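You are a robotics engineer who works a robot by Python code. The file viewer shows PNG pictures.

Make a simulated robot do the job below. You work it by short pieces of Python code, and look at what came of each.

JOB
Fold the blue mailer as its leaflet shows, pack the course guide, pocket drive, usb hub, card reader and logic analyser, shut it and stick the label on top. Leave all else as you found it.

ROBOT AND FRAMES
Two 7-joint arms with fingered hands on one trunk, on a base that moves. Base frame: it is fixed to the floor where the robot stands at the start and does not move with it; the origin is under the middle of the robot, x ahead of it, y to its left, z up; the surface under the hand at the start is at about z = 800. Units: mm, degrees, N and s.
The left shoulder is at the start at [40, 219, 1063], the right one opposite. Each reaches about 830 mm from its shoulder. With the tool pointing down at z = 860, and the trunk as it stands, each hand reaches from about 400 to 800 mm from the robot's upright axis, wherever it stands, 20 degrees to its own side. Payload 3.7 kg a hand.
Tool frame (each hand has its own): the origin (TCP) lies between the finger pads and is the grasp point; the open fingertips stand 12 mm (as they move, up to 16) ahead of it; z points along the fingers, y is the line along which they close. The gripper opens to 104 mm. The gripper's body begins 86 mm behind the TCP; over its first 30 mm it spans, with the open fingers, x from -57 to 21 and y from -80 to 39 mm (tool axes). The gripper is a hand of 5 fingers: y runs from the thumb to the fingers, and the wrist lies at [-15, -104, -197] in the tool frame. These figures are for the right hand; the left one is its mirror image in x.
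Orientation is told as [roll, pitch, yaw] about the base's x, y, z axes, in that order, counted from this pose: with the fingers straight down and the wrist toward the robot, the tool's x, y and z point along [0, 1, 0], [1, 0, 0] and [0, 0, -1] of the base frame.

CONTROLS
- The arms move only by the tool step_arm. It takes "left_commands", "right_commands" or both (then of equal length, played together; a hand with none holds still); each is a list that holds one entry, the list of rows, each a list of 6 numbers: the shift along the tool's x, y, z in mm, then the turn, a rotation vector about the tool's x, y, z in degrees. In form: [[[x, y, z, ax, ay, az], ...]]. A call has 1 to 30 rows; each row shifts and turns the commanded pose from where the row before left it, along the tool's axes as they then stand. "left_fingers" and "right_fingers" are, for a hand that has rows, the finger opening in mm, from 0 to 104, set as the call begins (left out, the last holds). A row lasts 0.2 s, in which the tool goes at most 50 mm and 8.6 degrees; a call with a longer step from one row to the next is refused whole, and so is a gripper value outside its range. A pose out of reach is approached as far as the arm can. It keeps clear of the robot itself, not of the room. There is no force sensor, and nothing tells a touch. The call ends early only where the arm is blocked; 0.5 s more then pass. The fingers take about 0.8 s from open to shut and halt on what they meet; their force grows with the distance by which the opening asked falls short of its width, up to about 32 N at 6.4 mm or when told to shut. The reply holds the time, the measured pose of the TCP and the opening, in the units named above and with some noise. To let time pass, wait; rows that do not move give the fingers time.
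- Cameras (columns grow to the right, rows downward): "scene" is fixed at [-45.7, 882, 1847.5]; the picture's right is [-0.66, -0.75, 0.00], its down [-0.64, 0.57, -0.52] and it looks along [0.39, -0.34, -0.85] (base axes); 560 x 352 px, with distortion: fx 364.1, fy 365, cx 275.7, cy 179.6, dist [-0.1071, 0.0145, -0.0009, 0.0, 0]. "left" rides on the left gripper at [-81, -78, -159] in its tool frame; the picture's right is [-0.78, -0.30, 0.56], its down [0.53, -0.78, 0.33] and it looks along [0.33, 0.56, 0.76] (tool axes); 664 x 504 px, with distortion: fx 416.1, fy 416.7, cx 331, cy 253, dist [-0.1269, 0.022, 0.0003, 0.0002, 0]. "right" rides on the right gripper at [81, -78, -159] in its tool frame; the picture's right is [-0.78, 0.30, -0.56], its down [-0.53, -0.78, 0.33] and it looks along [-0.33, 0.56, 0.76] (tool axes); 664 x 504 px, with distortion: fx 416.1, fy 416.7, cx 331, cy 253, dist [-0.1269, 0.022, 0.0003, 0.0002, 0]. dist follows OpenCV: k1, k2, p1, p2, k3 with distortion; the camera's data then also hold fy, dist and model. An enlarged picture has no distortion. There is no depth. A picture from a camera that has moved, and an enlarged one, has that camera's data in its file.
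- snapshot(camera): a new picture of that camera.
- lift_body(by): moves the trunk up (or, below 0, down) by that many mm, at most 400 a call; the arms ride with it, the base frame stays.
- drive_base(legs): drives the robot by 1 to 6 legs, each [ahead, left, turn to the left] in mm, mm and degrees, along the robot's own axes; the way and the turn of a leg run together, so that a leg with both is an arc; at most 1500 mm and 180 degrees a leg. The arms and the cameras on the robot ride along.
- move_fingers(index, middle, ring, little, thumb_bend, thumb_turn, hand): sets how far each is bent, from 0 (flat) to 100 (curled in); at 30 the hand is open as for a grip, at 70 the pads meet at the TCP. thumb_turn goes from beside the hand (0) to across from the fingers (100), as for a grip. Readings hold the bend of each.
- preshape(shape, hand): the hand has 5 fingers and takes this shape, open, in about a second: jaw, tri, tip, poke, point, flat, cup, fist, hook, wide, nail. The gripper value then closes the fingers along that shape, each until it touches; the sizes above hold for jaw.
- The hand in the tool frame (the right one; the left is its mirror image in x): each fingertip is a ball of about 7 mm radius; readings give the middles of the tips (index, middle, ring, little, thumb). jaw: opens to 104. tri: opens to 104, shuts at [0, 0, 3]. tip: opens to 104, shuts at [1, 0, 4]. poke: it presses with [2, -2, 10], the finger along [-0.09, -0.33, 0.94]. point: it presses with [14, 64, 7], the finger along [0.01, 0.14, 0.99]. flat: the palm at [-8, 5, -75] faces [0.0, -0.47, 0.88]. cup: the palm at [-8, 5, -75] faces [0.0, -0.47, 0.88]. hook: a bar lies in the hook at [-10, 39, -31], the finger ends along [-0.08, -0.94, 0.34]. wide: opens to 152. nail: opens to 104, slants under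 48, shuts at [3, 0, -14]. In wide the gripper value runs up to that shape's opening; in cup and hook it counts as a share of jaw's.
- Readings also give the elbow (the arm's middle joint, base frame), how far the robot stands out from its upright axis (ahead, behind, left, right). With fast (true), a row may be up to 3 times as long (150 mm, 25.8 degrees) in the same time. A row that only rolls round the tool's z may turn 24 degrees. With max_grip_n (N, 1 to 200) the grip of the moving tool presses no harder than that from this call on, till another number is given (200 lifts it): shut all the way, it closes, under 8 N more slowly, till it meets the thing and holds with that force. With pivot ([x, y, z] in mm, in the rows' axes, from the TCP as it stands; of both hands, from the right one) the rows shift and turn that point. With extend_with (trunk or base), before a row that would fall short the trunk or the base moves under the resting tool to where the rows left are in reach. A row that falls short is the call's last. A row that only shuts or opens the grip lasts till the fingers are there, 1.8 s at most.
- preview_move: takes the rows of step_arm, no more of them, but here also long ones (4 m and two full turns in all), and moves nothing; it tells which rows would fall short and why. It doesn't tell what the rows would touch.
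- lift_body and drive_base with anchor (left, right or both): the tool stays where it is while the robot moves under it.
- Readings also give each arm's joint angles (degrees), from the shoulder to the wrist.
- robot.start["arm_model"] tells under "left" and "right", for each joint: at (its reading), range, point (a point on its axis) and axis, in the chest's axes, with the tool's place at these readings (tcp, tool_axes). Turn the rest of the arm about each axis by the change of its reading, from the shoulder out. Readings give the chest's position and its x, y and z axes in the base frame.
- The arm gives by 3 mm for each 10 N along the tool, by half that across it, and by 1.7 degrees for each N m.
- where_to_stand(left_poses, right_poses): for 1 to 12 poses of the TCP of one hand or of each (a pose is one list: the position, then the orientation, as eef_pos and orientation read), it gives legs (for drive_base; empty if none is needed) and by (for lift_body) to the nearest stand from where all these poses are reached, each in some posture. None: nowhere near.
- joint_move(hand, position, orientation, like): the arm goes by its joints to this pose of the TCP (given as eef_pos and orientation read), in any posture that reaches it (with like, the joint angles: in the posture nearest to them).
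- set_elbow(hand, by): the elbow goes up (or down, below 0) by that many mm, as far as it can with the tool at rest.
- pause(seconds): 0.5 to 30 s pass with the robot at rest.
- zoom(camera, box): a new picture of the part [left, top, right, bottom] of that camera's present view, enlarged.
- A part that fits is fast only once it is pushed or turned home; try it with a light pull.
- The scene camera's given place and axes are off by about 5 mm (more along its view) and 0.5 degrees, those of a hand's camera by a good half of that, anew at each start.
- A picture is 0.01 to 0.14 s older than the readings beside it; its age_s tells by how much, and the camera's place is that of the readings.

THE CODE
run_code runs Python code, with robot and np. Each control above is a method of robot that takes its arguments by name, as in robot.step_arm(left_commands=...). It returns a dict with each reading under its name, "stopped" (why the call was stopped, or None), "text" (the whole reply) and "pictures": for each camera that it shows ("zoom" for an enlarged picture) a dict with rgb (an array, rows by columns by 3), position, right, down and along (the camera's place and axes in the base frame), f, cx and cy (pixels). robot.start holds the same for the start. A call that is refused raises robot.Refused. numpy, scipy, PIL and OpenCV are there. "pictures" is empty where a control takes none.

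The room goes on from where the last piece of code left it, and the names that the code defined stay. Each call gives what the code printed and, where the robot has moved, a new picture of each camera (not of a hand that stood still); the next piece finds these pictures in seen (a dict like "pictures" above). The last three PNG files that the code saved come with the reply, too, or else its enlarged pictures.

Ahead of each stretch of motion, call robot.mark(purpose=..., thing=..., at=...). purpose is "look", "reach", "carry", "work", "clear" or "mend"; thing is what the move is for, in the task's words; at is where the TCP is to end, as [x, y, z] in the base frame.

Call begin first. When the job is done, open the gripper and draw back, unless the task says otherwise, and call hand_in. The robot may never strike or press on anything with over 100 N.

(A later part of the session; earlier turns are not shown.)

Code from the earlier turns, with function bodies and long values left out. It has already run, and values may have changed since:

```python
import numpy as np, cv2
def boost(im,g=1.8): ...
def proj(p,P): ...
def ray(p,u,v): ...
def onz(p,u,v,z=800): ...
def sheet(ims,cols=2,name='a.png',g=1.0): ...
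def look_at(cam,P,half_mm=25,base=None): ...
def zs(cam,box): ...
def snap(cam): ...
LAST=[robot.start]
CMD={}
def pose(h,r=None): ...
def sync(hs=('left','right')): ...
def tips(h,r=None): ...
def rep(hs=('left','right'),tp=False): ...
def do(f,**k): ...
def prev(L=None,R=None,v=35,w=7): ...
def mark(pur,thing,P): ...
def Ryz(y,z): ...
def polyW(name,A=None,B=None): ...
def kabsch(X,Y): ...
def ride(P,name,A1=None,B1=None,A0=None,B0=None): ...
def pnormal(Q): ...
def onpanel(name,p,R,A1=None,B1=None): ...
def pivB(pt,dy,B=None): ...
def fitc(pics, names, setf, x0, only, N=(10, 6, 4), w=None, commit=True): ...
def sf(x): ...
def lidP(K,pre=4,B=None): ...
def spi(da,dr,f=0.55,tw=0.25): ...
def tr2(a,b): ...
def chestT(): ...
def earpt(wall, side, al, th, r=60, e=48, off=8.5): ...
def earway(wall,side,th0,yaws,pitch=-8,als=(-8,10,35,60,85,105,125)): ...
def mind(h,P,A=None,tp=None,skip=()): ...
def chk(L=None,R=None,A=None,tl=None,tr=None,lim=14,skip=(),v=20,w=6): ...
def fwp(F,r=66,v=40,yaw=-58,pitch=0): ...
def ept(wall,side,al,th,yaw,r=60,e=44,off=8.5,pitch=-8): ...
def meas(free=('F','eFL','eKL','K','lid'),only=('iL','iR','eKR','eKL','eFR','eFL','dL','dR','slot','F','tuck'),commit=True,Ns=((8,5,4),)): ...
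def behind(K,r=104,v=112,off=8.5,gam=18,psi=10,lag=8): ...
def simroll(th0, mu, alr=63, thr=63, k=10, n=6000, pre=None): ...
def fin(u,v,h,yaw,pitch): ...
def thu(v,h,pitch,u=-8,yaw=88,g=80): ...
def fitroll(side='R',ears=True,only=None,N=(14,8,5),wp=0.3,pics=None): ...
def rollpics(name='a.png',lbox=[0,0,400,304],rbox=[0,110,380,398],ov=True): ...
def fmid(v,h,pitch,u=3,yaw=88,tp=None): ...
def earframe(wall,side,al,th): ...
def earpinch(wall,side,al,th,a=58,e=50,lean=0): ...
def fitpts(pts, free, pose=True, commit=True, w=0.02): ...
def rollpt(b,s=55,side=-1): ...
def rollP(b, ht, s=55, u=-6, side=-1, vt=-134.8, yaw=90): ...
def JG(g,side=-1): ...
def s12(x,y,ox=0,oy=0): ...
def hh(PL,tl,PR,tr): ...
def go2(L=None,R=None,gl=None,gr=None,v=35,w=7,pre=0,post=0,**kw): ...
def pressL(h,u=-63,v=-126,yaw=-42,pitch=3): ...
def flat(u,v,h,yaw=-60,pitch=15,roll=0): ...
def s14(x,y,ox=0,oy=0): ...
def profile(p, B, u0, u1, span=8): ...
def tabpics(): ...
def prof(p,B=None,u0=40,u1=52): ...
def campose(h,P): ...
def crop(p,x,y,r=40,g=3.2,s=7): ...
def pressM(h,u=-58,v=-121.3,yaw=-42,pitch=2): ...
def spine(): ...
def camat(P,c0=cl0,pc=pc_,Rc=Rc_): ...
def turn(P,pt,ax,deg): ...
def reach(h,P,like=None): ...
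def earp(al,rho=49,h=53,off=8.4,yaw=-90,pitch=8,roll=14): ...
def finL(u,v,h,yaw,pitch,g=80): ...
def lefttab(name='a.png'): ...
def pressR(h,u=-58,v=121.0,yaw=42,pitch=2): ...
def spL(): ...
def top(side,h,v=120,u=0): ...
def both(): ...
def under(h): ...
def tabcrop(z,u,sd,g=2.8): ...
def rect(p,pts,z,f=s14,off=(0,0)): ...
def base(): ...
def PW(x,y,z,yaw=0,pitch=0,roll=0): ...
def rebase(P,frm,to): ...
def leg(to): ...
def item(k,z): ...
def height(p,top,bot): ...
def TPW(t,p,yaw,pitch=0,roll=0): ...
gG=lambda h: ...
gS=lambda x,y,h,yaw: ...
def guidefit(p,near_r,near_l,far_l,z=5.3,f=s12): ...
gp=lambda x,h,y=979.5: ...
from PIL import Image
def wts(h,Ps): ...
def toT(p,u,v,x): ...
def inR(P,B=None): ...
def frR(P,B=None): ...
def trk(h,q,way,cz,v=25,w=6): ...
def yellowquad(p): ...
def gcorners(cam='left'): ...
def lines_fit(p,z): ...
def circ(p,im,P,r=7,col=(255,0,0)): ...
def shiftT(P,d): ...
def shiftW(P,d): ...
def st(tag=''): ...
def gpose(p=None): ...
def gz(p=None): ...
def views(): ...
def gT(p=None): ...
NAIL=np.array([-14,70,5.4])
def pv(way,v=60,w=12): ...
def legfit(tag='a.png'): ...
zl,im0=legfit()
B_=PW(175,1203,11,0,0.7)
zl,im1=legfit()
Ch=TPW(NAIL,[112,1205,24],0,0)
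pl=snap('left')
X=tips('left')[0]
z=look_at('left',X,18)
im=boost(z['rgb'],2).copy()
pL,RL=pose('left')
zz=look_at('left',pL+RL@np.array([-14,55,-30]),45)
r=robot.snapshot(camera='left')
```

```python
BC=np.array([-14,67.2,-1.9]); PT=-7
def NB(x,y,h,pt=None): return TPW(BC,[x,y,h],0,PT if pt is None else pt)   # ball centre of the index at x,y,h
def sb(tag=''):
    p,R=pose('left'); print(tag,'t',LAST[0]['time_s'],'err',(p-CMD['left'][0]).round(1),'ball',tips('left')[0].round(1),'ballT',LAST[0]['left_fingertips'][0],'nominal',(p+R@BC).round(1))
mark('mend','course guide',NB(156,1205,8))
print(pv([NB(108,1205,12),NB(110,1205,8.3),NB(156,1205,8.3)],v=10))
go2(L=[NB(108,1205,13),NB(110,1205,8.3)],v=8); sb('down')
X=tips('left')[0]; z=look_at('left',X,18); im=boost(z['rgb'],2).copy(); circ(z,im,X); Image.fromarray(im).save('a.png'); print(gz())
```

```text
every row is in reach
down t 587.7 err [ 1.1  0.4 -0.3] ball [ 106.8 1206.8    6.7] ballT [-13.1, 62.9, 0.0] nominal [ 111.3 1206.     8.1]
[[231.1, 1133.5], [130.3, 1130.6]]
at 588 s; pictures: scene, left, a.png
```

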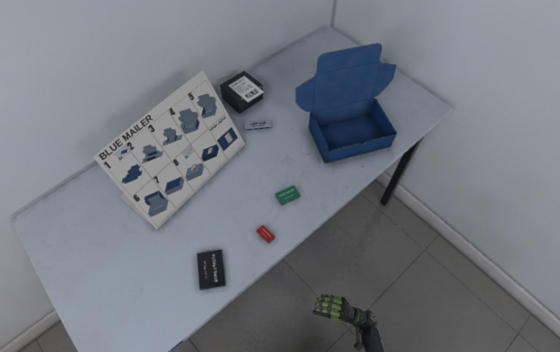

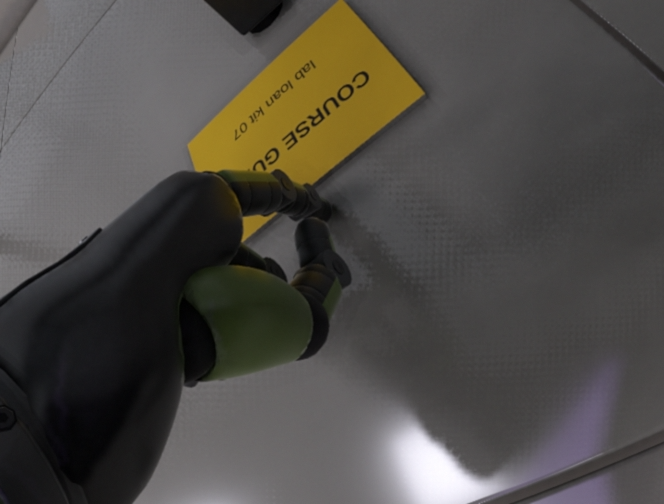

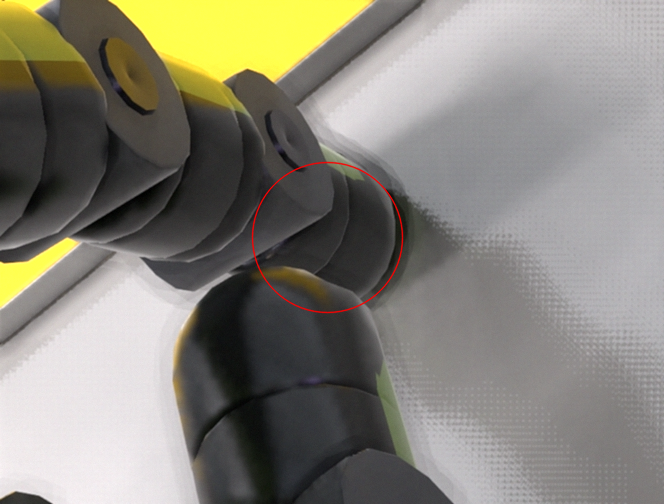

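```python
BC=np.array([-13.5,63.3,0.]); PT=-2
go2(L=[NB(117,1204.5,8.3),NB(156,1204.5,8.3)],v=8); sb('pushed'); print(gz())
go2(L=[NB(152,1201,8.8),NB(152,1188,8.8),NB(156,1186,8.3)],v=8); sb('shifted'); print(gz())
X=tips('left')[0]; z=look_at('left',X,18); zl=look_at('left',[272,1185,5],30); sheet([boost(z['rgb'],2),boost(zl['rgb'],2)],2,'a.png')
```

```text
pushed t 589.5 err [ 1.6  1.9 -0.1] ball [ 156.8 1206.6    8.1] ballT [-13.8, 62.4, -0.1] nominal [ 157.7 1207.     8. ]
[[270.0, 1131.0], [166.2, 1129.9]]
shifted t 590.4 err [ 1.2 -0.3 -0.5] ball [ 156.4 1186.1    7.7] ballT [-13.8, 62.4, -0.1] nominal [ 157.3 1186.4    7.6]
[[268.0, 1132.9], [164.3, 1131.2]]
at 590 s; pictures: scene, left, a.png
```

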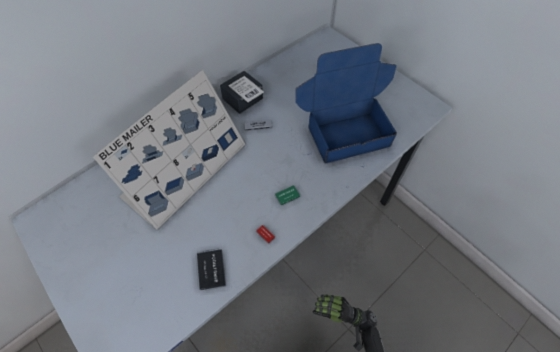

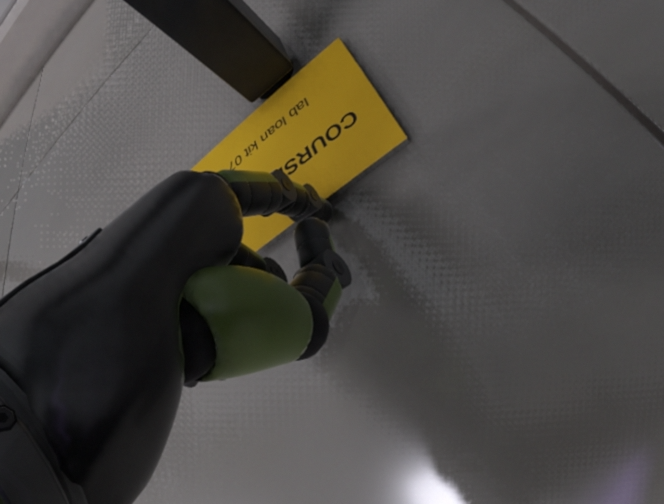

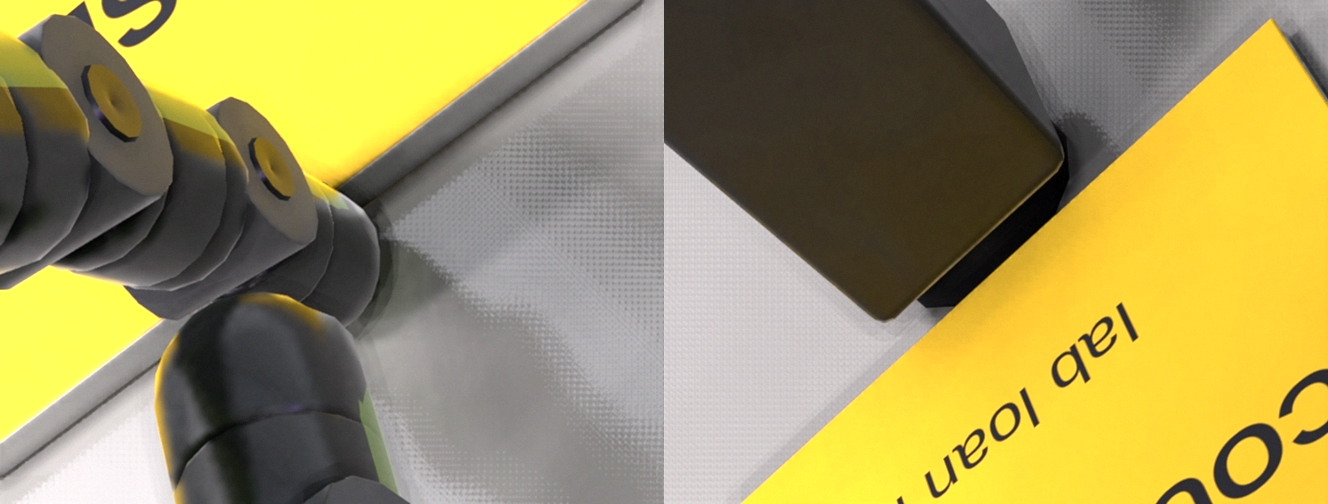

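```python
mark('mend','course guide',NB(165,1186,8.3))
go2(L=[NB(165,1186,8.3)],v=4); sb('home'); print(gz())
X=tips('left')[0]; z=look_at('left',X,18); zl=look_at('left',[272,1185,5],30); sheet([boost(z['rgb'],2),boost(zl['rgb'],2)],2,'a.png')
print(onz(zl,1060-664,160,10).round(1))
```

```text
home t 591.3 err [-0.1  1.   0.1] ball [ 160.1 1187.8    7.6] ballT [-13.2, 58.5, 0.9] nominal [ 165.  1187.6    8.3]
[[273.0, 1131.6], [168.4, 1129.6]]
[ 270.1 1168.6   10. ]
at 591 s; pictures: scene, left, a.png
```

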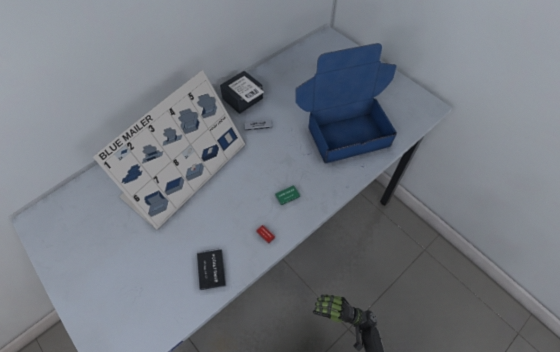

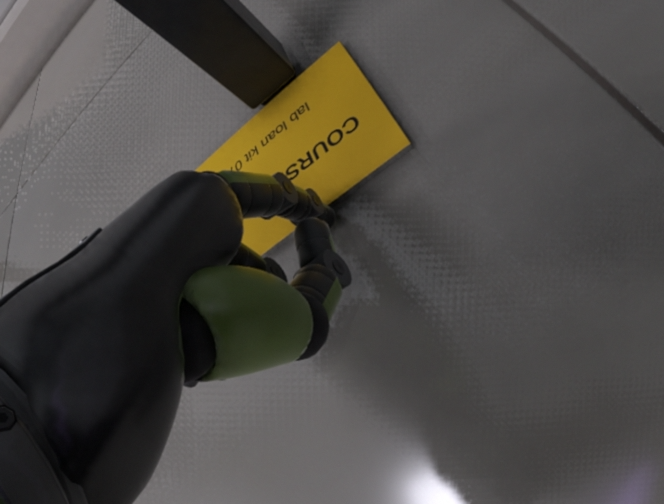

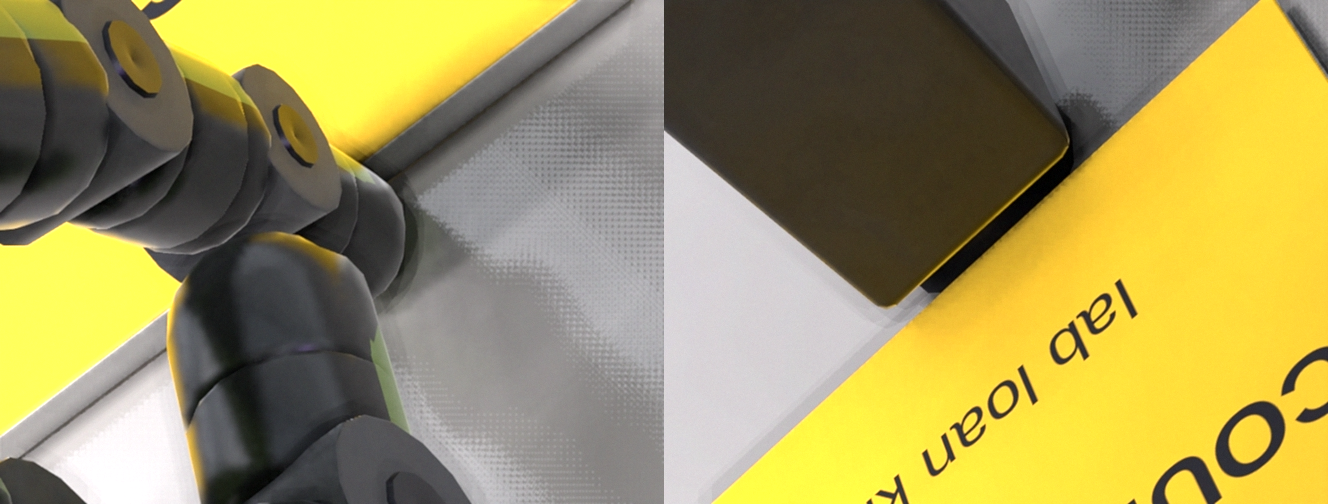

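```python
XL=271.5
def arcN(a,c=2.0,dl=6.2,da=2.6,y=1186):
    s,co=np.sin(np.radians(a)),np.cos(np.radians(a))
    x=XL-5*s-104*co+c*s; z=104*s+c*co
    return NB(x-7.7+dl*co-1.2,y,z+5.9-da*s+0.4)
mark('mend','course guide',arcN(15))
go2(L=[arcN(a) for a in(3,6,9,12,15)],v=7); sb('15'); print(gz())
X=tips('left')[0]; z=look_at('left',X,18); zl=look_at('left',[272,1185,5],30); sheet([boost(z['rgb'],2),boost(zl['rgb'],2)],2,'a.png')
```

```text
15 t 592.6 err [-1.3  0.2 -0.1] ball [ 163.7 1185.7   32.8] ballT [-14.4, 60.9, 1.3] nominal [ 166.1 1186.6   34. ]
[[271.0, 1132.0], [194.8, 1132.1]]
at 593 s; pictures: scene, left, a.png
```

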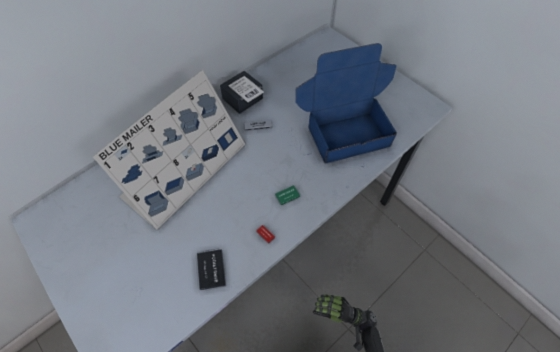

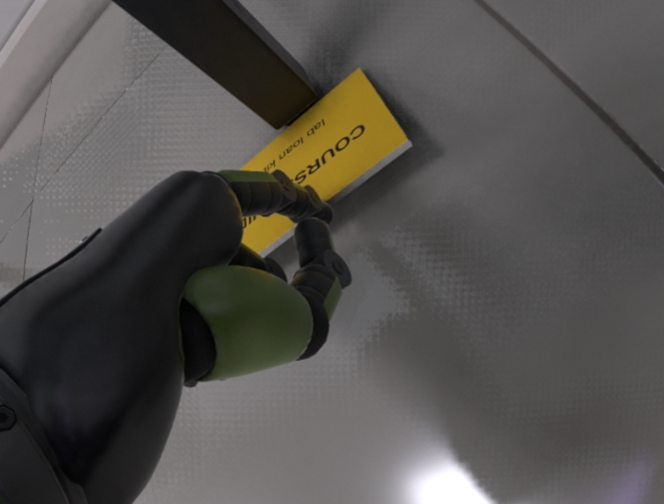

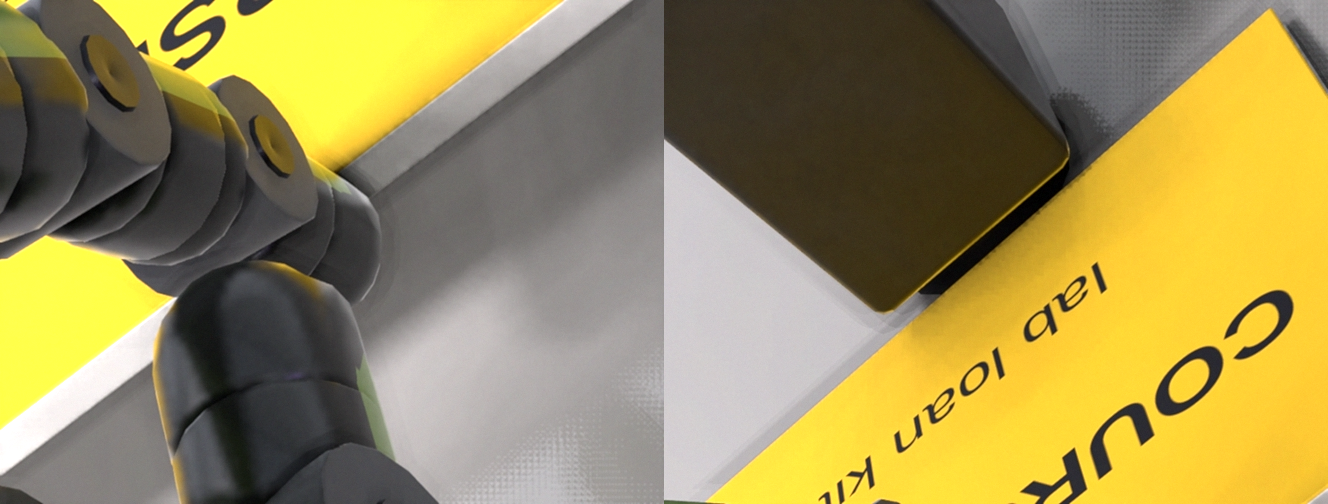

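```python
mark('mend','course guide',arcN(60))
go2(L=[arcN(a) for a in range(20,61,5)],v=10); sb('60')
X=tips('left')[0]; z=look_at('left',X,18); zl=look_at('left',[262,1185,30],70); sheet([boost(z['rgb'],2),boost(zl['rgb'],2)],2,'a.png')
```

```text
60 t 594.7 err [3.2 2.8 2.4] ball [ 224.5 1187.8  103. ] ballT [-15.1, 73.3, -4.7] nominal [ 214.4 1189.4   98.5]
at 595 s; pictures: scene, left, a.png
```

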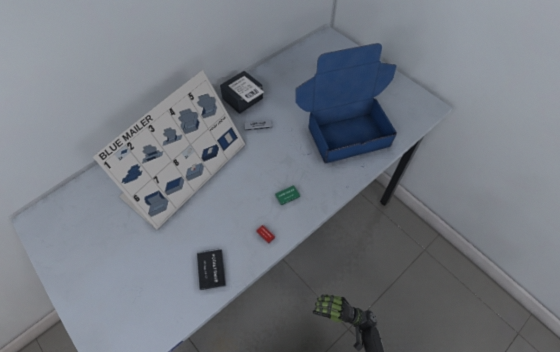

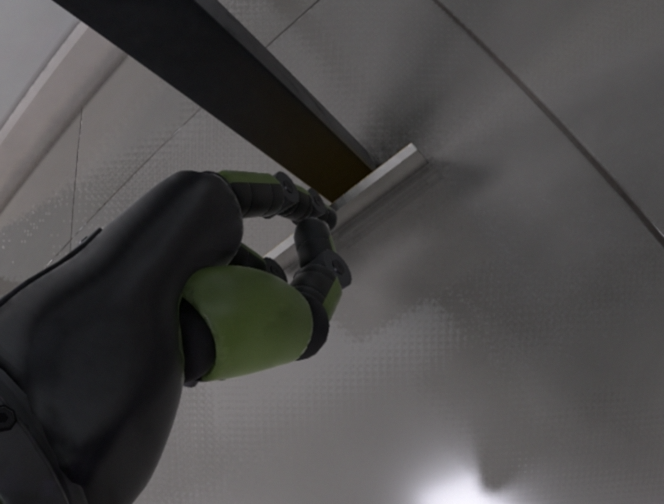

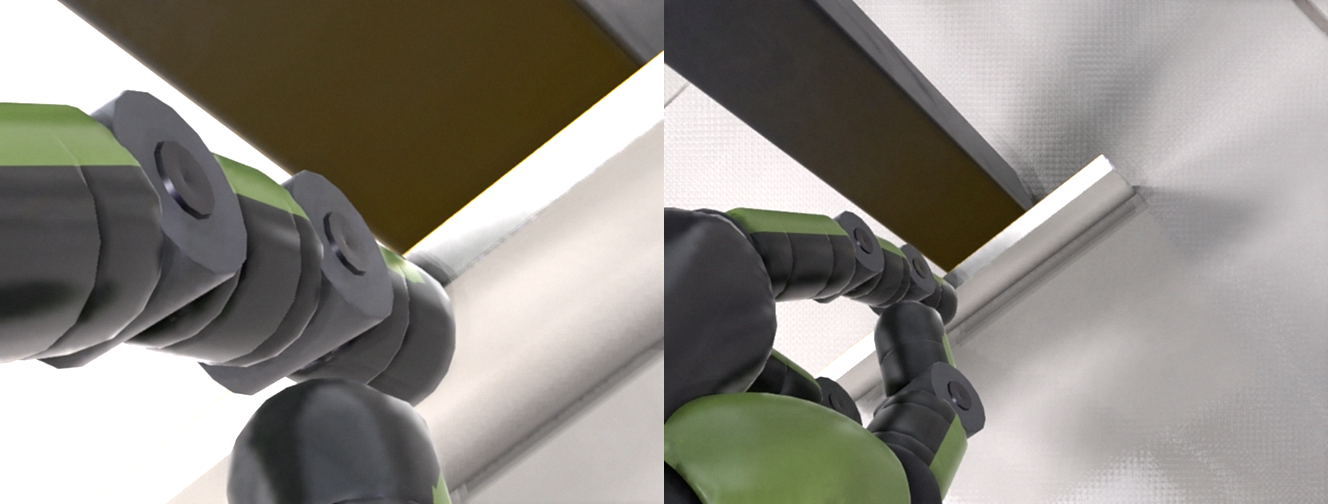

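```python
mark('mend','course guide',NB(261,1186,106))
go2(L=[NB(221,1186,99.6),NB(232,1186,102.4),NB(242,1186,103.9),NB(251,1186,104.6),NB(260,1186,106)],v=7); sb('90')
X=tips('left')[0]; z=look_at('left',X,18); zl=look_at('left',[262,1185,50],80); sheet([boost(z['rgb'],1.6),boost(zl['rgb'],1.6)],2,'a.png')
```

```text
90 t 597.5 err [2.8 0.9 3.3] ball [ 261.  1186.2  109.7] ballT [-14.5, 61.4, 1.2] nominal [ 262.9 1187.2  110.9]
at 598 s; pictures: scene, right, left, a.png
```

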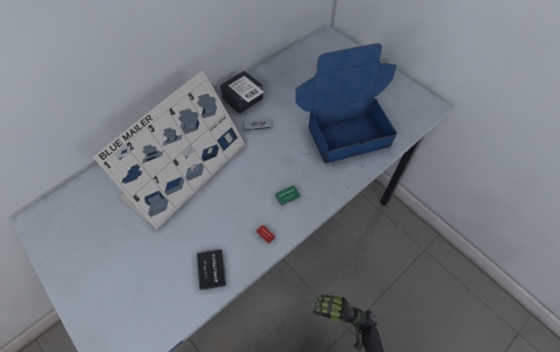

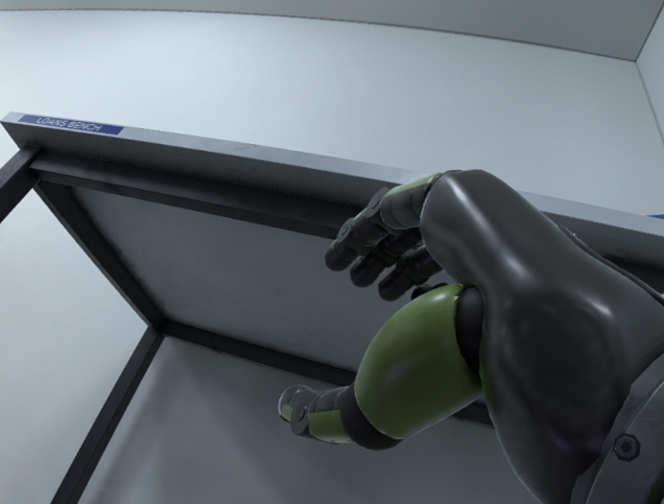

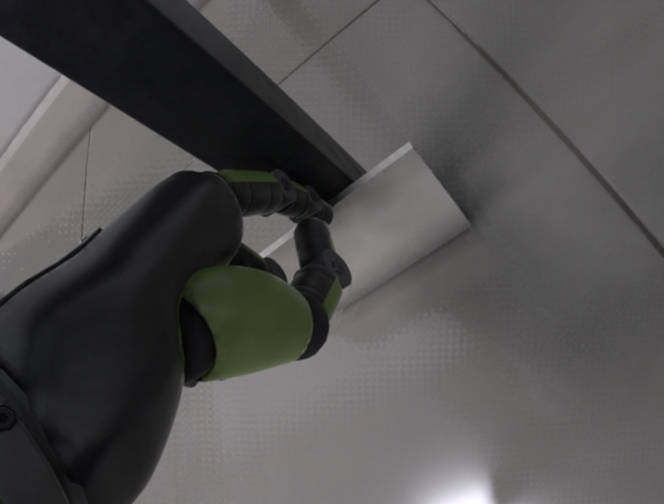

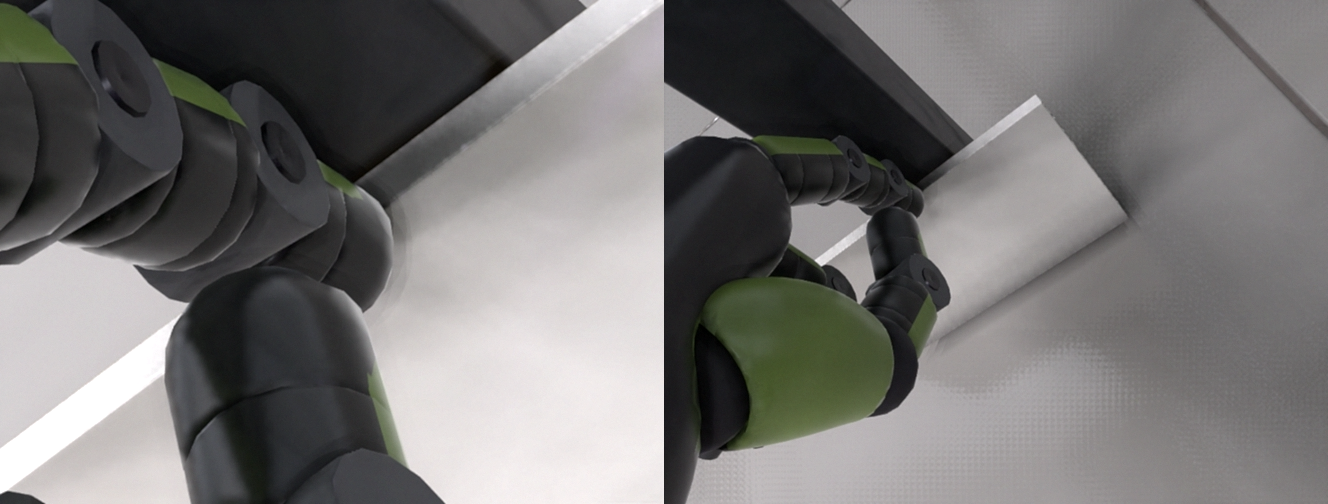

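```python
pl=snap('left'); print(onz(pl,408,143,104).round(1),onz(pl,413,149,104).round(1),onz(pl,471,226,0).round(1))
Hv=PW(205,1238,135,0)
mark('mend','course guide',Hv)
go2(L=[NB(261,1186,110),NB(261,1186,116)],v=4); sb('off')
pl=snap('left'); print(onz(pl,408,143,104).round(1))
go2(L=[NB(255,1192,126),Hv],v=20)
do(robot.preshape,shape='tri',hand='left'); st('tri')
```

```text
[ 269.7 1130.5  104. ] [ 264.4 1130.   104. ] [ 265.3 1130.4    0. ]
off t 598.6 err [ 1.8  0.3 -0.2] ball [ 262.  1186.   115.9] ballT [-14.2, 62.4, 0.0] nominal [ 262.9 1186.7  115.9]
[ 274.4 1129.9  104. ]
tri t 600.4 tcp [ 206.2 1237.6  135.6] err [ 1.2 -0.4  0.6] ori [0.2, -0.5, 0.5] gap 97.6 
    tipz [133.7 131.7 192.6 198.8 132.3] tipsT [[-7.3, 59.1, 2.4], [9.0, 55.5, 4.4], [24.9, -8.9, -57.0], [35.9, -9.1, -63.2], [-1.6, -56.6, 2.8]]
at 601 s; pictures: scene, right, left
```

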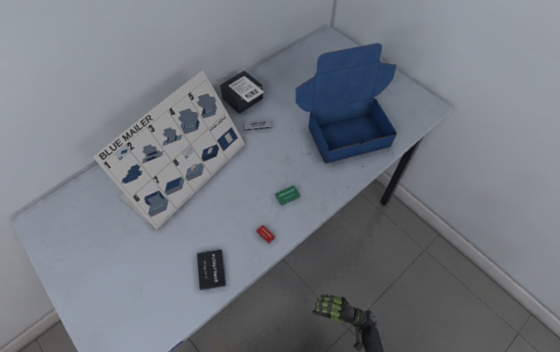

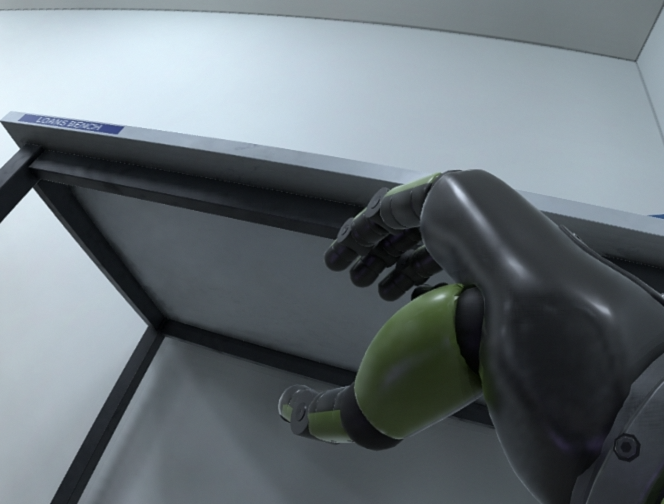

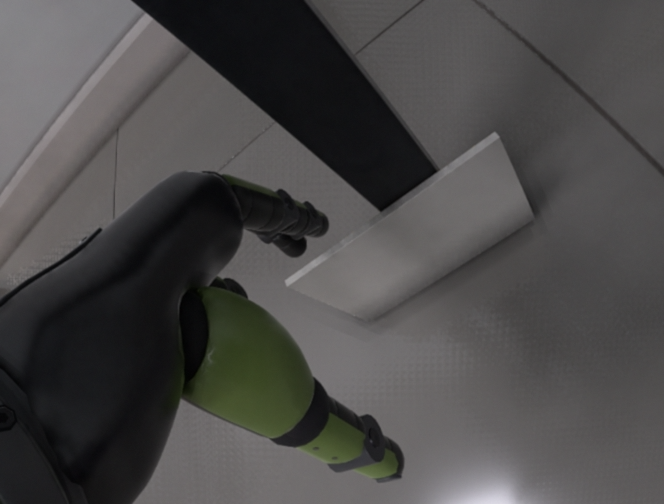

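```python
pl=snap('left'); Q=np.array([onz(pl,u,v,104) for u,v in[(495,132),(499,137),(285,281),(289,286),(381,210)]]); print(Q.round(1), onz(pl,535,218,0).round(1),onz(pl,369,321,0).round(1))
xg=np.interp(1238,[Q[:2,1].mean(),Q[2:4,1].mean()],[Q[:2,0].mean(),Q[2:4,0].mean()]); print(xg)
Gp=PW(xg+1.0-1.5,1239,80,0.5)
print(pv([shiftW(Gp,[0,0,48]),Gp],v=15))
mark('mend','course guide',Gp)
go2(L=[shiftW(Gp,[-12,0,52]),shiftW(Gp,[0,0,42]),Gp],gl=44,v=15,max_grip_n=16); st('around')
sheet([boost(zs('left',[230,170,530,398])['rgb'],1.6)],1,'a.png')
```

```text
[[ 268.9 1130.1  104. ]
 [ 264.8 1130.2  104. ]
 [ 266.5 1278.1  104. ]
 [ 261.6 1276.2  104. ]
 [ 269.3 1203.5  104. ]] [ 264.7 1130.     0. ] [ 262.9 1277.9    0. ]
264.77186715290463
every row is in reach
around t 602.4 tcp [ 267.3 1241.2   81.2] err [3.  2.2 1.2] ori [0.2, -0.4, 0.9] gap 43.9 
    tipz [ 77.4  77.3 137.  143.9  78.3] tipsT [[-7.5, 29.0, 4.0], [8.6, 29.2, 4.1], [25.1, -7.1, -55.8], [37.3, -7.9, -62.6], [0.2, -28.7, 2.7]]
at 602 s; pictures: scene, left, a.png
```

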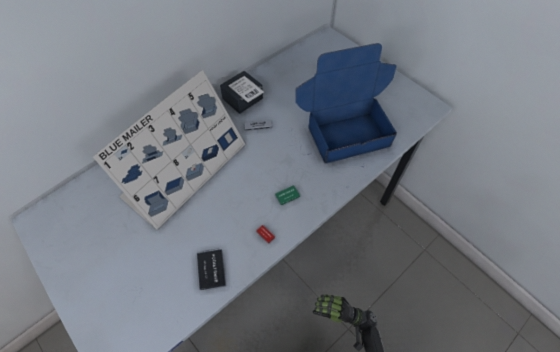

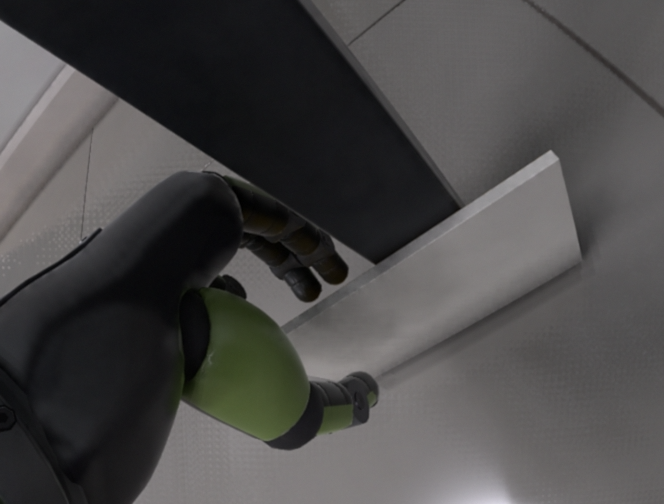

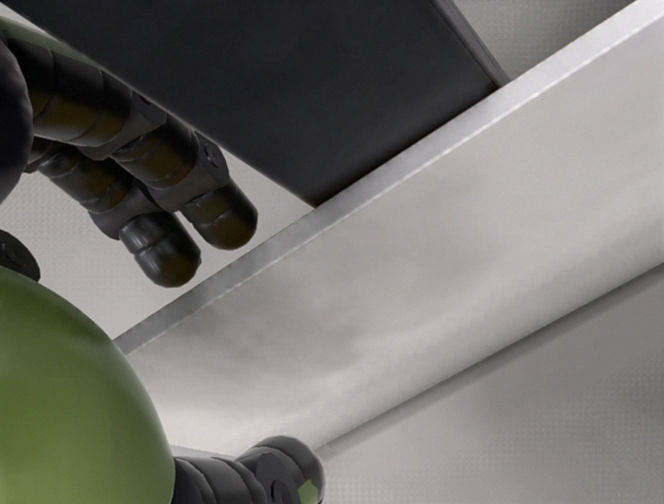

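```python
Gp=shiftW(Gp,[-1.5,-5,-2])
go2(L=[Gp],v=6); 
go2(L=[Gp],gl=0,post=4,max_grip_n=16); st('pinched')
Lu=shiftW(Gp,[-30,0,30])
mark('mend','course guide',Lu)
go2(L=[shiftW(Gp,[-5,0,6]),Lu],v=10); st('lifted')
pl1=snap('left')
```

```text
pinched t 606.3 tcp [ 265.6 1234.5   77.8] err [ 2.8  0.5 -0.2] ori [0.0, -0.3, 0.8] gap 1.6 
    tipz [ 73.5  74.8 141.6 146.9  76.2] tipsT [[-7.9, 5.4, 4.3], [9.3, 5.1, 3.0], [25.2, -6.3, -63.8], [36.4, -5.6, -69.1], [0.0, -10.1, 1.5]]
lifted t 607.8 tcp [ 235.1 1235.1  109. ] err [2.3 1.1 1. ] ori [0.1, -0.3, 0.8] gap 1.6 
    tipz [104.7 106.  175.  180.  107.4] tipsT [[-7.9, 5.4, 4.3], [9.3, 5.1, 3.0], [25.2, -5.9, -66.0], [37.0, -4.9, -71.0], [0.0, -10.1, 1.5]]
at 608 s; pictures: scene, left
```

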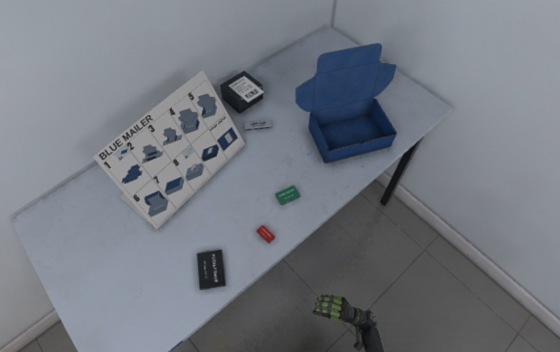

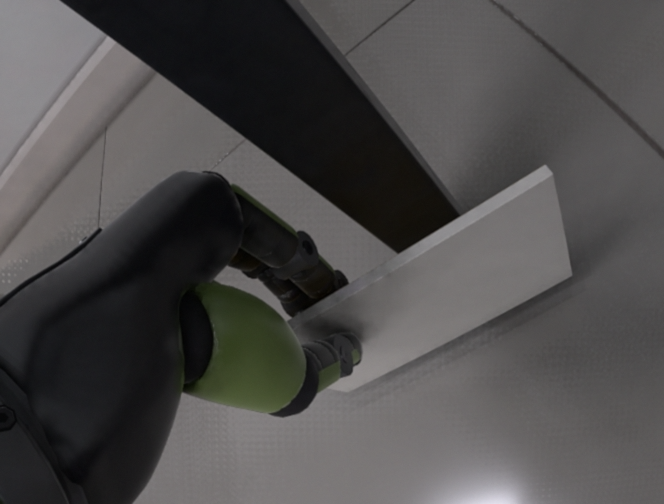

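```python
def onT(p,u,v,y,h='left'):
    t,R=pose(h); o=R.T@(p['position']-t); d=R.T@ray(p,u,v); return (o+d*(y-o[1])/d[1]).round(1)
print([onT(pl1,u,v,-5).tolist() for u,v in[(552,173),(573,274),(351,391)]])
Ls=frR(PW(80,440,330,48)); print(Ls[0])
way=[shiftW(CMD['left'],[-60,0,70]),Ls]
print(pv(way,v=35,w=7))
mark('carry','course guide',Ls)
go2(L=way,v=32,w=7); st('back'); rep()
pl2=snap('left'); sheet([pl1['rgb'],pl2['rgb']],2,'a.png',1.4)
```

```text
[[-106.1, -5.0, -19.9], [-102.7, -5.0, 92.0], [48.7, -5.0, 83.2]]
[ 135.61236688 1211.58684224  330.        ]
every row is in reach
back t 609.8 tcp [ 137.8 1211.3  330.2] err [ 2.2 -0.3  0.2] ori [0.3, -0.2, 6.7] gap 0.5 
    tipz [326.1 326.7 396.3 401.4 328.7] tipsT [[-10.1, 3.1, 4.1], [9.7, 4.7, 3.6], [24.5, -4.1, -66.0], [37.0, -4.9, -71.0], [0.0, -10.1, 1.5]]
t 609.8 stopped None chest [-217.6, 935.4, 765.7]
left B [-685.4  861.  -471.5] err [2.1 0.7 0.2] 0.6 gap 0.5 q [-48  95 -53 132 -33 -75 164] elbow [ 179 1298  766]
right B [-485.7  283.9 -287.6] err [ 0.1  0.4 -0.1] 0.1 gap 58.8 q [  14   13  -14   70  146  -81 -108] elbow [-306  634  471]
at 610 s; pictures: scene, left, a.png
```

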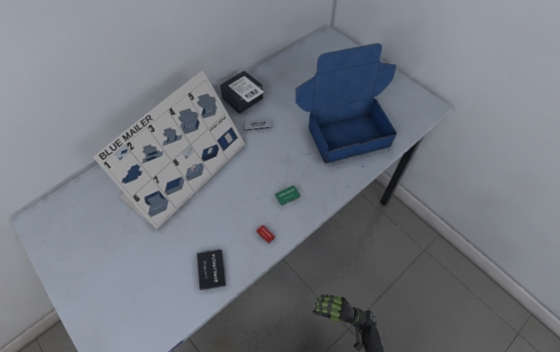

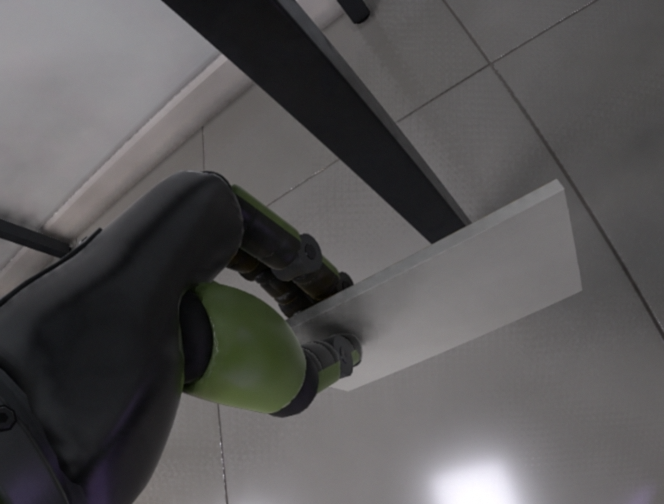

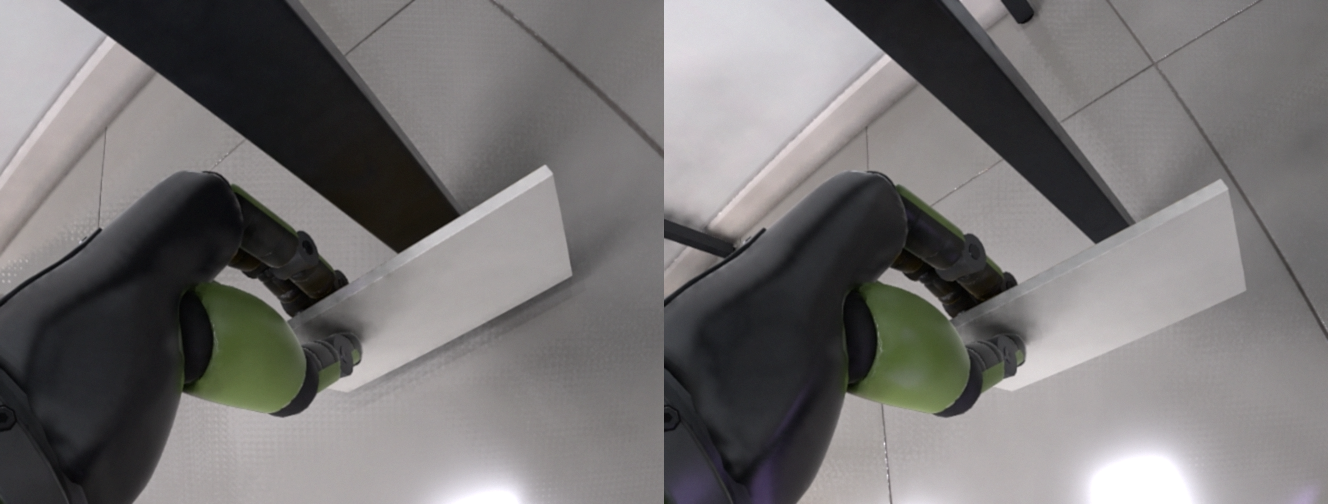

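```python
mark('carry','course guide',CMD['left'][0]+[0,0,400])
r=do(robot.lift_body,by=400); print(r['stopped'],r['trunk travel left (down, up)'])
sync(); st('up'); rep(); print(r['stands out'])
pl3=snap('left'); sheet([pl2['rgb'],pl3['rgb']],2,'a.png',1.4)
```

```text
None [-401.0, 70.0]
up t 615.3 tcp [ 138.9 1211.7  729.3] err [0. 0. 0.] ori [0.3, 0.0, 6.7] gap 0.5 
    tipz [725.  724.  795.4 800.5 727.9] tipsT [[-5.3, 3.5, 4.3], [8.7, 5.9, 5.3], [24.5, -4.1, -66.0], [37.0, -4.9, -71.0], [1.9, -11.0, 1.4]]
t 615.3 stopped None chest [-216.8, 934.6, 1164.0]
left B [-684.6  861.8  -72.4] err [0. 0. 0.] 0.0 gap 0.5 q [-46  95 -55 132 -33 -75 164] elbow [ 183 1297 1163]
right B [-485.3  284.6  110.6] err [0. 0. 0.] 0.0 gap 58.8 q [  14   13  -14   71  146  -81 -108] elbow [-310  632  869]
[484.0, 343.0, 606.0, 346.0]
at 615 s; pictures: scene, right, left, a.png
```

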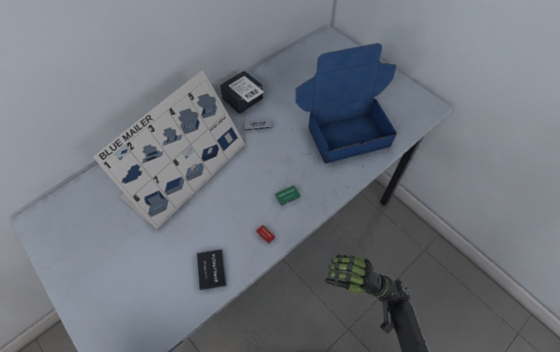

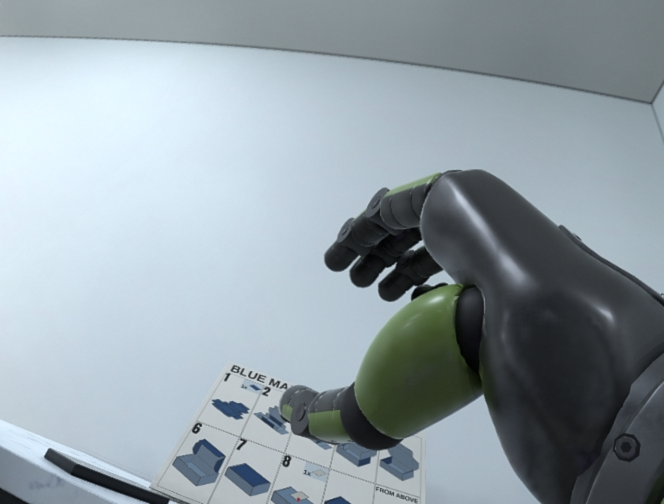

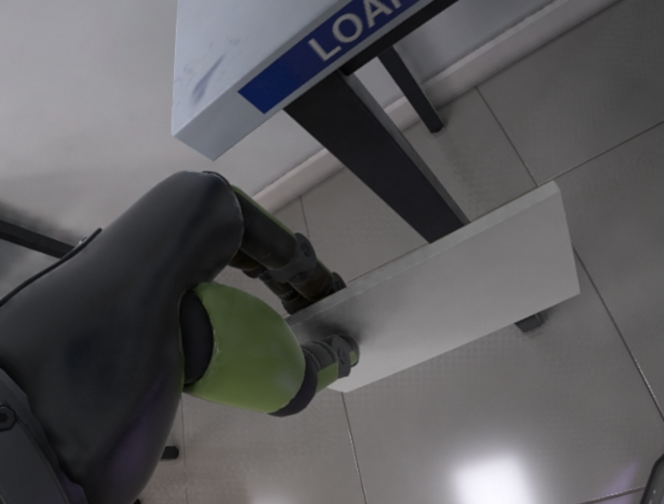

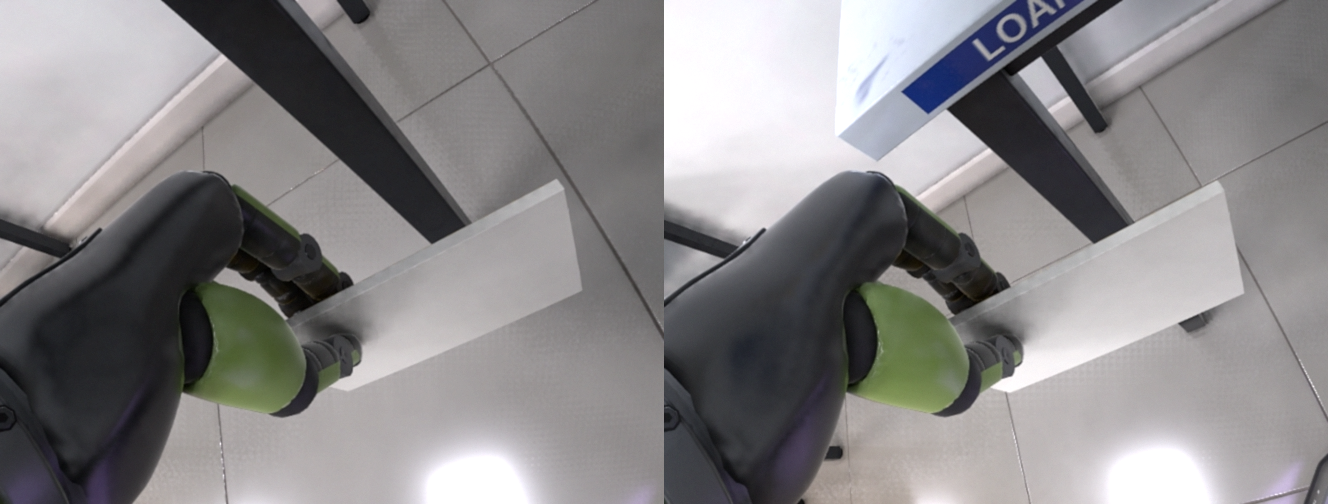

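```python
mark('carry','course guide',CMD['left'][0]+[0,0,50])
r=do(robot.lift_body,by=50); sync(); print(r['chest position'])
curL=inR(CMD['left']); curR=inR(CMD['right']); print(curL[0].round(),curR[0].round())
wl=[PW(35,520,875,42),PW(150,540,945,32),PW(340,430,985,18),PW(430,230,1000,5),PW(440,90,1000,0,12)]
trk('left',np.array(LAST[0]['left_joint angles']),[curL]+wl,1214,v=45,w=8)
wr=[PW(400,-200,990,50,40),PW(330,-330,980,25,0)]
trk('right',np.array(LAST[0]['right_joint angles']),[curR]+wr,1214,v=45,w=8)
prev(L=[frR(P) for P in wl],R=[frR(P) for P in wr],v=45,w=8)
print([frR(P)[0].round().tolist() for P in wl+wr])
```

```text
[-216.4, 934.9, 1213.4]
[ 83. 441. 780.] [440. -54. 961.]
   [ 66 468 812] [-19 103 -87 133 -41 -70 169] 0.0 elb [  58  532 1262] d 283
   [ 37 520 876] [  21  124 -122  130  -61  -46  172] 2.3 elb [ -29  489 1365] d 297
   [113 533 922] [  43  138 -109  132  -25  -16  131] 0.0 elb [-116  442 1377] d 285
   [189 518 953] [ 34 135 -89 134   4 -16 110] 0.0 elb [ -75  455 1391] d 274
   [265 473 969] [ 25 129 -68 137  28 -25  95] 0.0 elb [ -30  477 1385] d 263
   [341 429 985] [ 18 117 -44 134  49 -37  78] 0.0 elb [  13  506 1347] d 277
   [377 347 991] [ 11  93 -19 137  52 -66  69] 0.0 elb [  58  535 1229] d 262
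   [414 265 997] [ 40  64 -37 135  46 -90  61] 0.0 elb [ 148  498 1111] d 273
   [ 434  179 1000] [ 60  53 -63 134  39 -93  73] 0.0 elb [ 225  460 1122] d 276
   [ 440   90 1000] [ 73  38 -82 133  29 -97  87] 0.0 elb [ 293  397 1139] d 283
   [ 440   90 1000] [ 73  38 -82 133  29 -97  87] 0.0 elb [ 293  397 1139] d 283
   [435 -73 965] [  8   7   1  81 129 -80 -95] 0.0 elb [ 105 -261  906] d 490
   [430 -92 969] [  4   8   6  90 121 -76 -88] 0.0 elb [  84 -267  903] d 460
   [ 425 -111  972] [  1  11   9  98 116 -72 -81] 0.0 elb [  66 -282  903] d 430
   [ 419 -129  976] [ -2  14  10 105 111 -68 -74] 0.0 elb [  51 -301  907] d 402
   [ 414 -148  980] [ -4  18  12 112 105 -64 -67] 0.0 elb [  38 -324  914] d 375
   [ 409 -167  984] [ -7  23  13 118 100 -61 -59] 0.0 elb [  27 -348  923] d 351
   [ 404 -186  987] [ -9  28  15 123  93 -59 -50] 0.0 elb [  19 -373  936] d 328
   [ 397 -206  990] [-11  33  17 127  87 -58 -41] 0.0 elb [  12 -397  952] d 308
   [ 386 -226  988] [-13  37  20 130  83 -60 -32] 0.0 elb [   3 -418  968] d 293
   [ 375 -247  986] [-15  42  23 133  79 -62 -23] 0.0 elb [  -3 -437  986] d 281
   [ 364 -268  985] [-18  46  25 135  76 -65 -16] 0.0 elb [  -6 -454 1004] d 272
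   [ 352 -289  983] [-20  50  28 136  74 -69  -9] 0.0 elb [  -8 -470 1023] d 267
   [ 341 -309  982] [-22  54  31 137  72 -73  -3] 0.0 elb [  -8 -484 1044] d 264
   [ 330 -330  980] [-24  59  33 137  71 -77   3] 0.0 elb [  -6 -497 1064] d 264
   [ 330 -330  980] [-24  59  33 137  71 -77   3] 0.0 elb [  -6 -497 1064] d 264
PREVIEW 19 left hand would fall short: row 19 (row 19: joint 1, 2 at its end (1 is at the shoulder); short by 15.0 mm and 1.0 degrees; another posture of the arm reaches the last pose; with extend_with the robot looks for a place from which the rows are in reach)
left fingertips at the last pose, as now bent (base frame): [[168.0, 702.0, 998.0], [178.0, 713.0, 999.0], [171.0, 740.0, 1064.0], [178.0, 751.0, 1069.0], [162.0, 717.0, 997.0]]
right fingertips at the last pose, as now bent (base frame): [[-157.0, 466.0, 979.0], [-161.0, 450.0, 979.0], [-166.0, 433.0, 983.0], [-171.0, 421.0, 994.0], [-229.0, 481.0, 980.0]]
[[155.0, 1301.0, 875.0], [254.0, 1239.0, 945.0], [323.0, 1031.0, 985.0], [257.0, 822.0, 1000.0], [171.0, 711.0, 1000.0], [-52.0, 521.0, 990.0], [-191.0, 471.0, 980.0]]
at 617 s; pictures: scene, right, left
```

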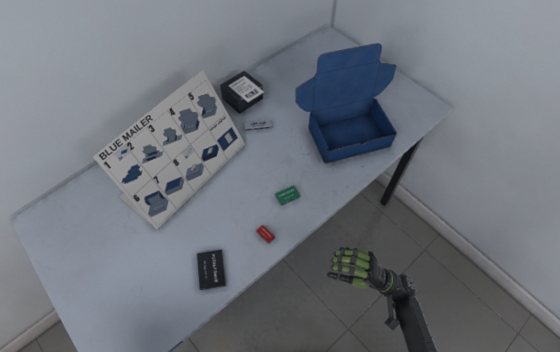

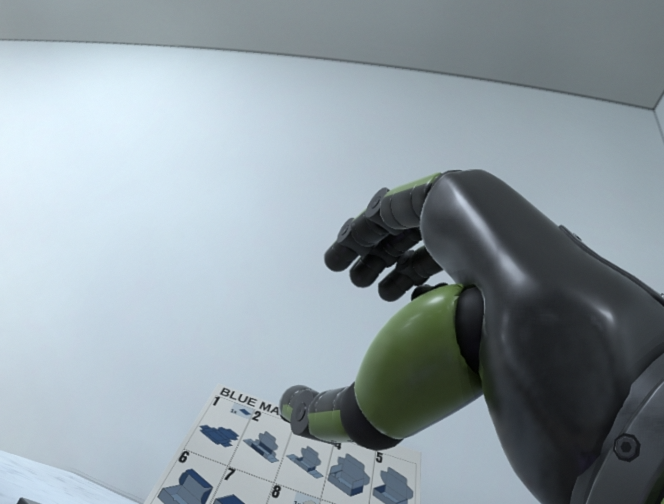

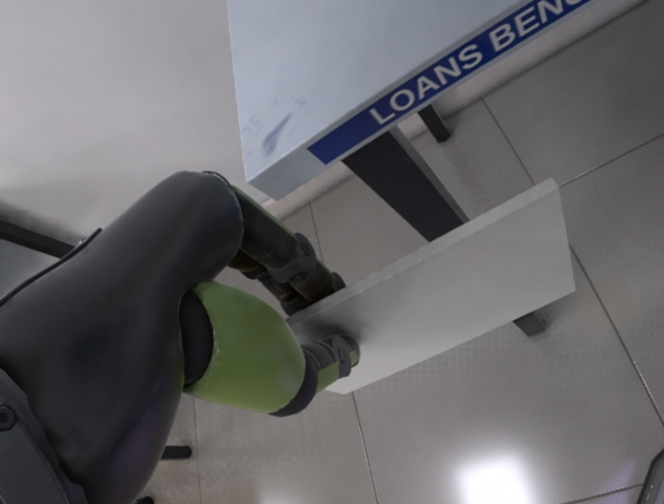

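```python
wl=[PW(210,420,770,30),PW(340,330,780,15),PW(450,200,870,5,5),PW(490,80,1000,0,20)]
trk('left',np.array(LAST[0]['left_joint angles']),[curL]+wl,1214,v=45,w=8)
wr=[PW(420,-200,980,50,45),PW(400,-330,950,20,10)]
prev(L=[frR(P) for P in wl],R=[frR(P) for P in wr],v=45,w=8)
print([wts('left',[frR(wl[-1])])])
```

```text
[126 434 776] [-23  95 -69 131 -29 -68 153] 0.0 elb [  50  536 1219] d 288
   [169 427 773] [-13  94 -70 130 -25 -62 143] 0.0 elb [  48  536 1216] d 294
   [212 418 770] [ -7  92 -67 128 -20 -56 132] 0.0 elb [  48  535 1207] d 305
   [249 393 773] [ -3  88 -63 128 -12 -56 120] 0.0 elb [  49  534 1186] d 304
   [285 368 776] [  1  83 -59 127  -5 -56 107] 0.0 elb [  52  530 1159] d 307
   [321 343 779] [  5  77 -56 125   2 -57  95] 0.0 elb [  61  523 1128] d 316
   [352 316 790] [ 10  71 -54 125   7 -60  85] 0.0 elb [  73  513 1102] d 319
   [377 286 810] [ 15  66 -53 126  10 -66  79] 0.0 elb [  90  501 1079] d 314
   [402 256 831] [ 20  60 -52 126  13 -71  74] 0.0 elb [ 112  485 1059] d 314
   [428 227 852] [ 26  54 -53 125  15 -75  69] 0.0 elb [ 139  467 1043] d 319
   [451 197 873] [ 32  49 -54 123  16 -79  66] 0.0 elb [ 168  446 1034] d 326
   [461 168 905] [ 36  45 -56 125  14 -84  67] 0.0 elb [ 191  430 1032] d 317
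   [471 138 937] [ 42  40 -58 126  12 -89  67] 0.0 elb [ 217  411 1033] d 312
   [480 109 968] [ 47  36 -61 126  10 -92  67] 0.0 elb [ 243  389 1039] d 312
   [ 490   80 1000] [ 52  31 -63 125   9 -95  68] 0.0 elb [ 269  366 1051] d 316
   [ 490   80 1000] [ 52  31 -63 125   9 -95  68] 0.0 elb [ 269  366 1051] d 316
PREVIEW 15 every row is in reach
left fingertips at the last pose, as now bent (base frame): [[198.0, 661.0, 998.0], [209.0, 672.0, 999.0], [195.0, 706.0, 1061.0], [201.0, 716.0, 1066.0], [193.0, 676.0, 995.0]]
right fingertips at the last pose, as now bent (base frame): [[-105.0, 416.0, 955.0], [-111.0, 400.0, 955.0], [-118.0, 385.0, 959.0], [-125.0, 374.0, 970.0], [-175.0, 437.0, 943.0]]
['legs: [] by: 0.0']
at 617 s; pictures: scene
```

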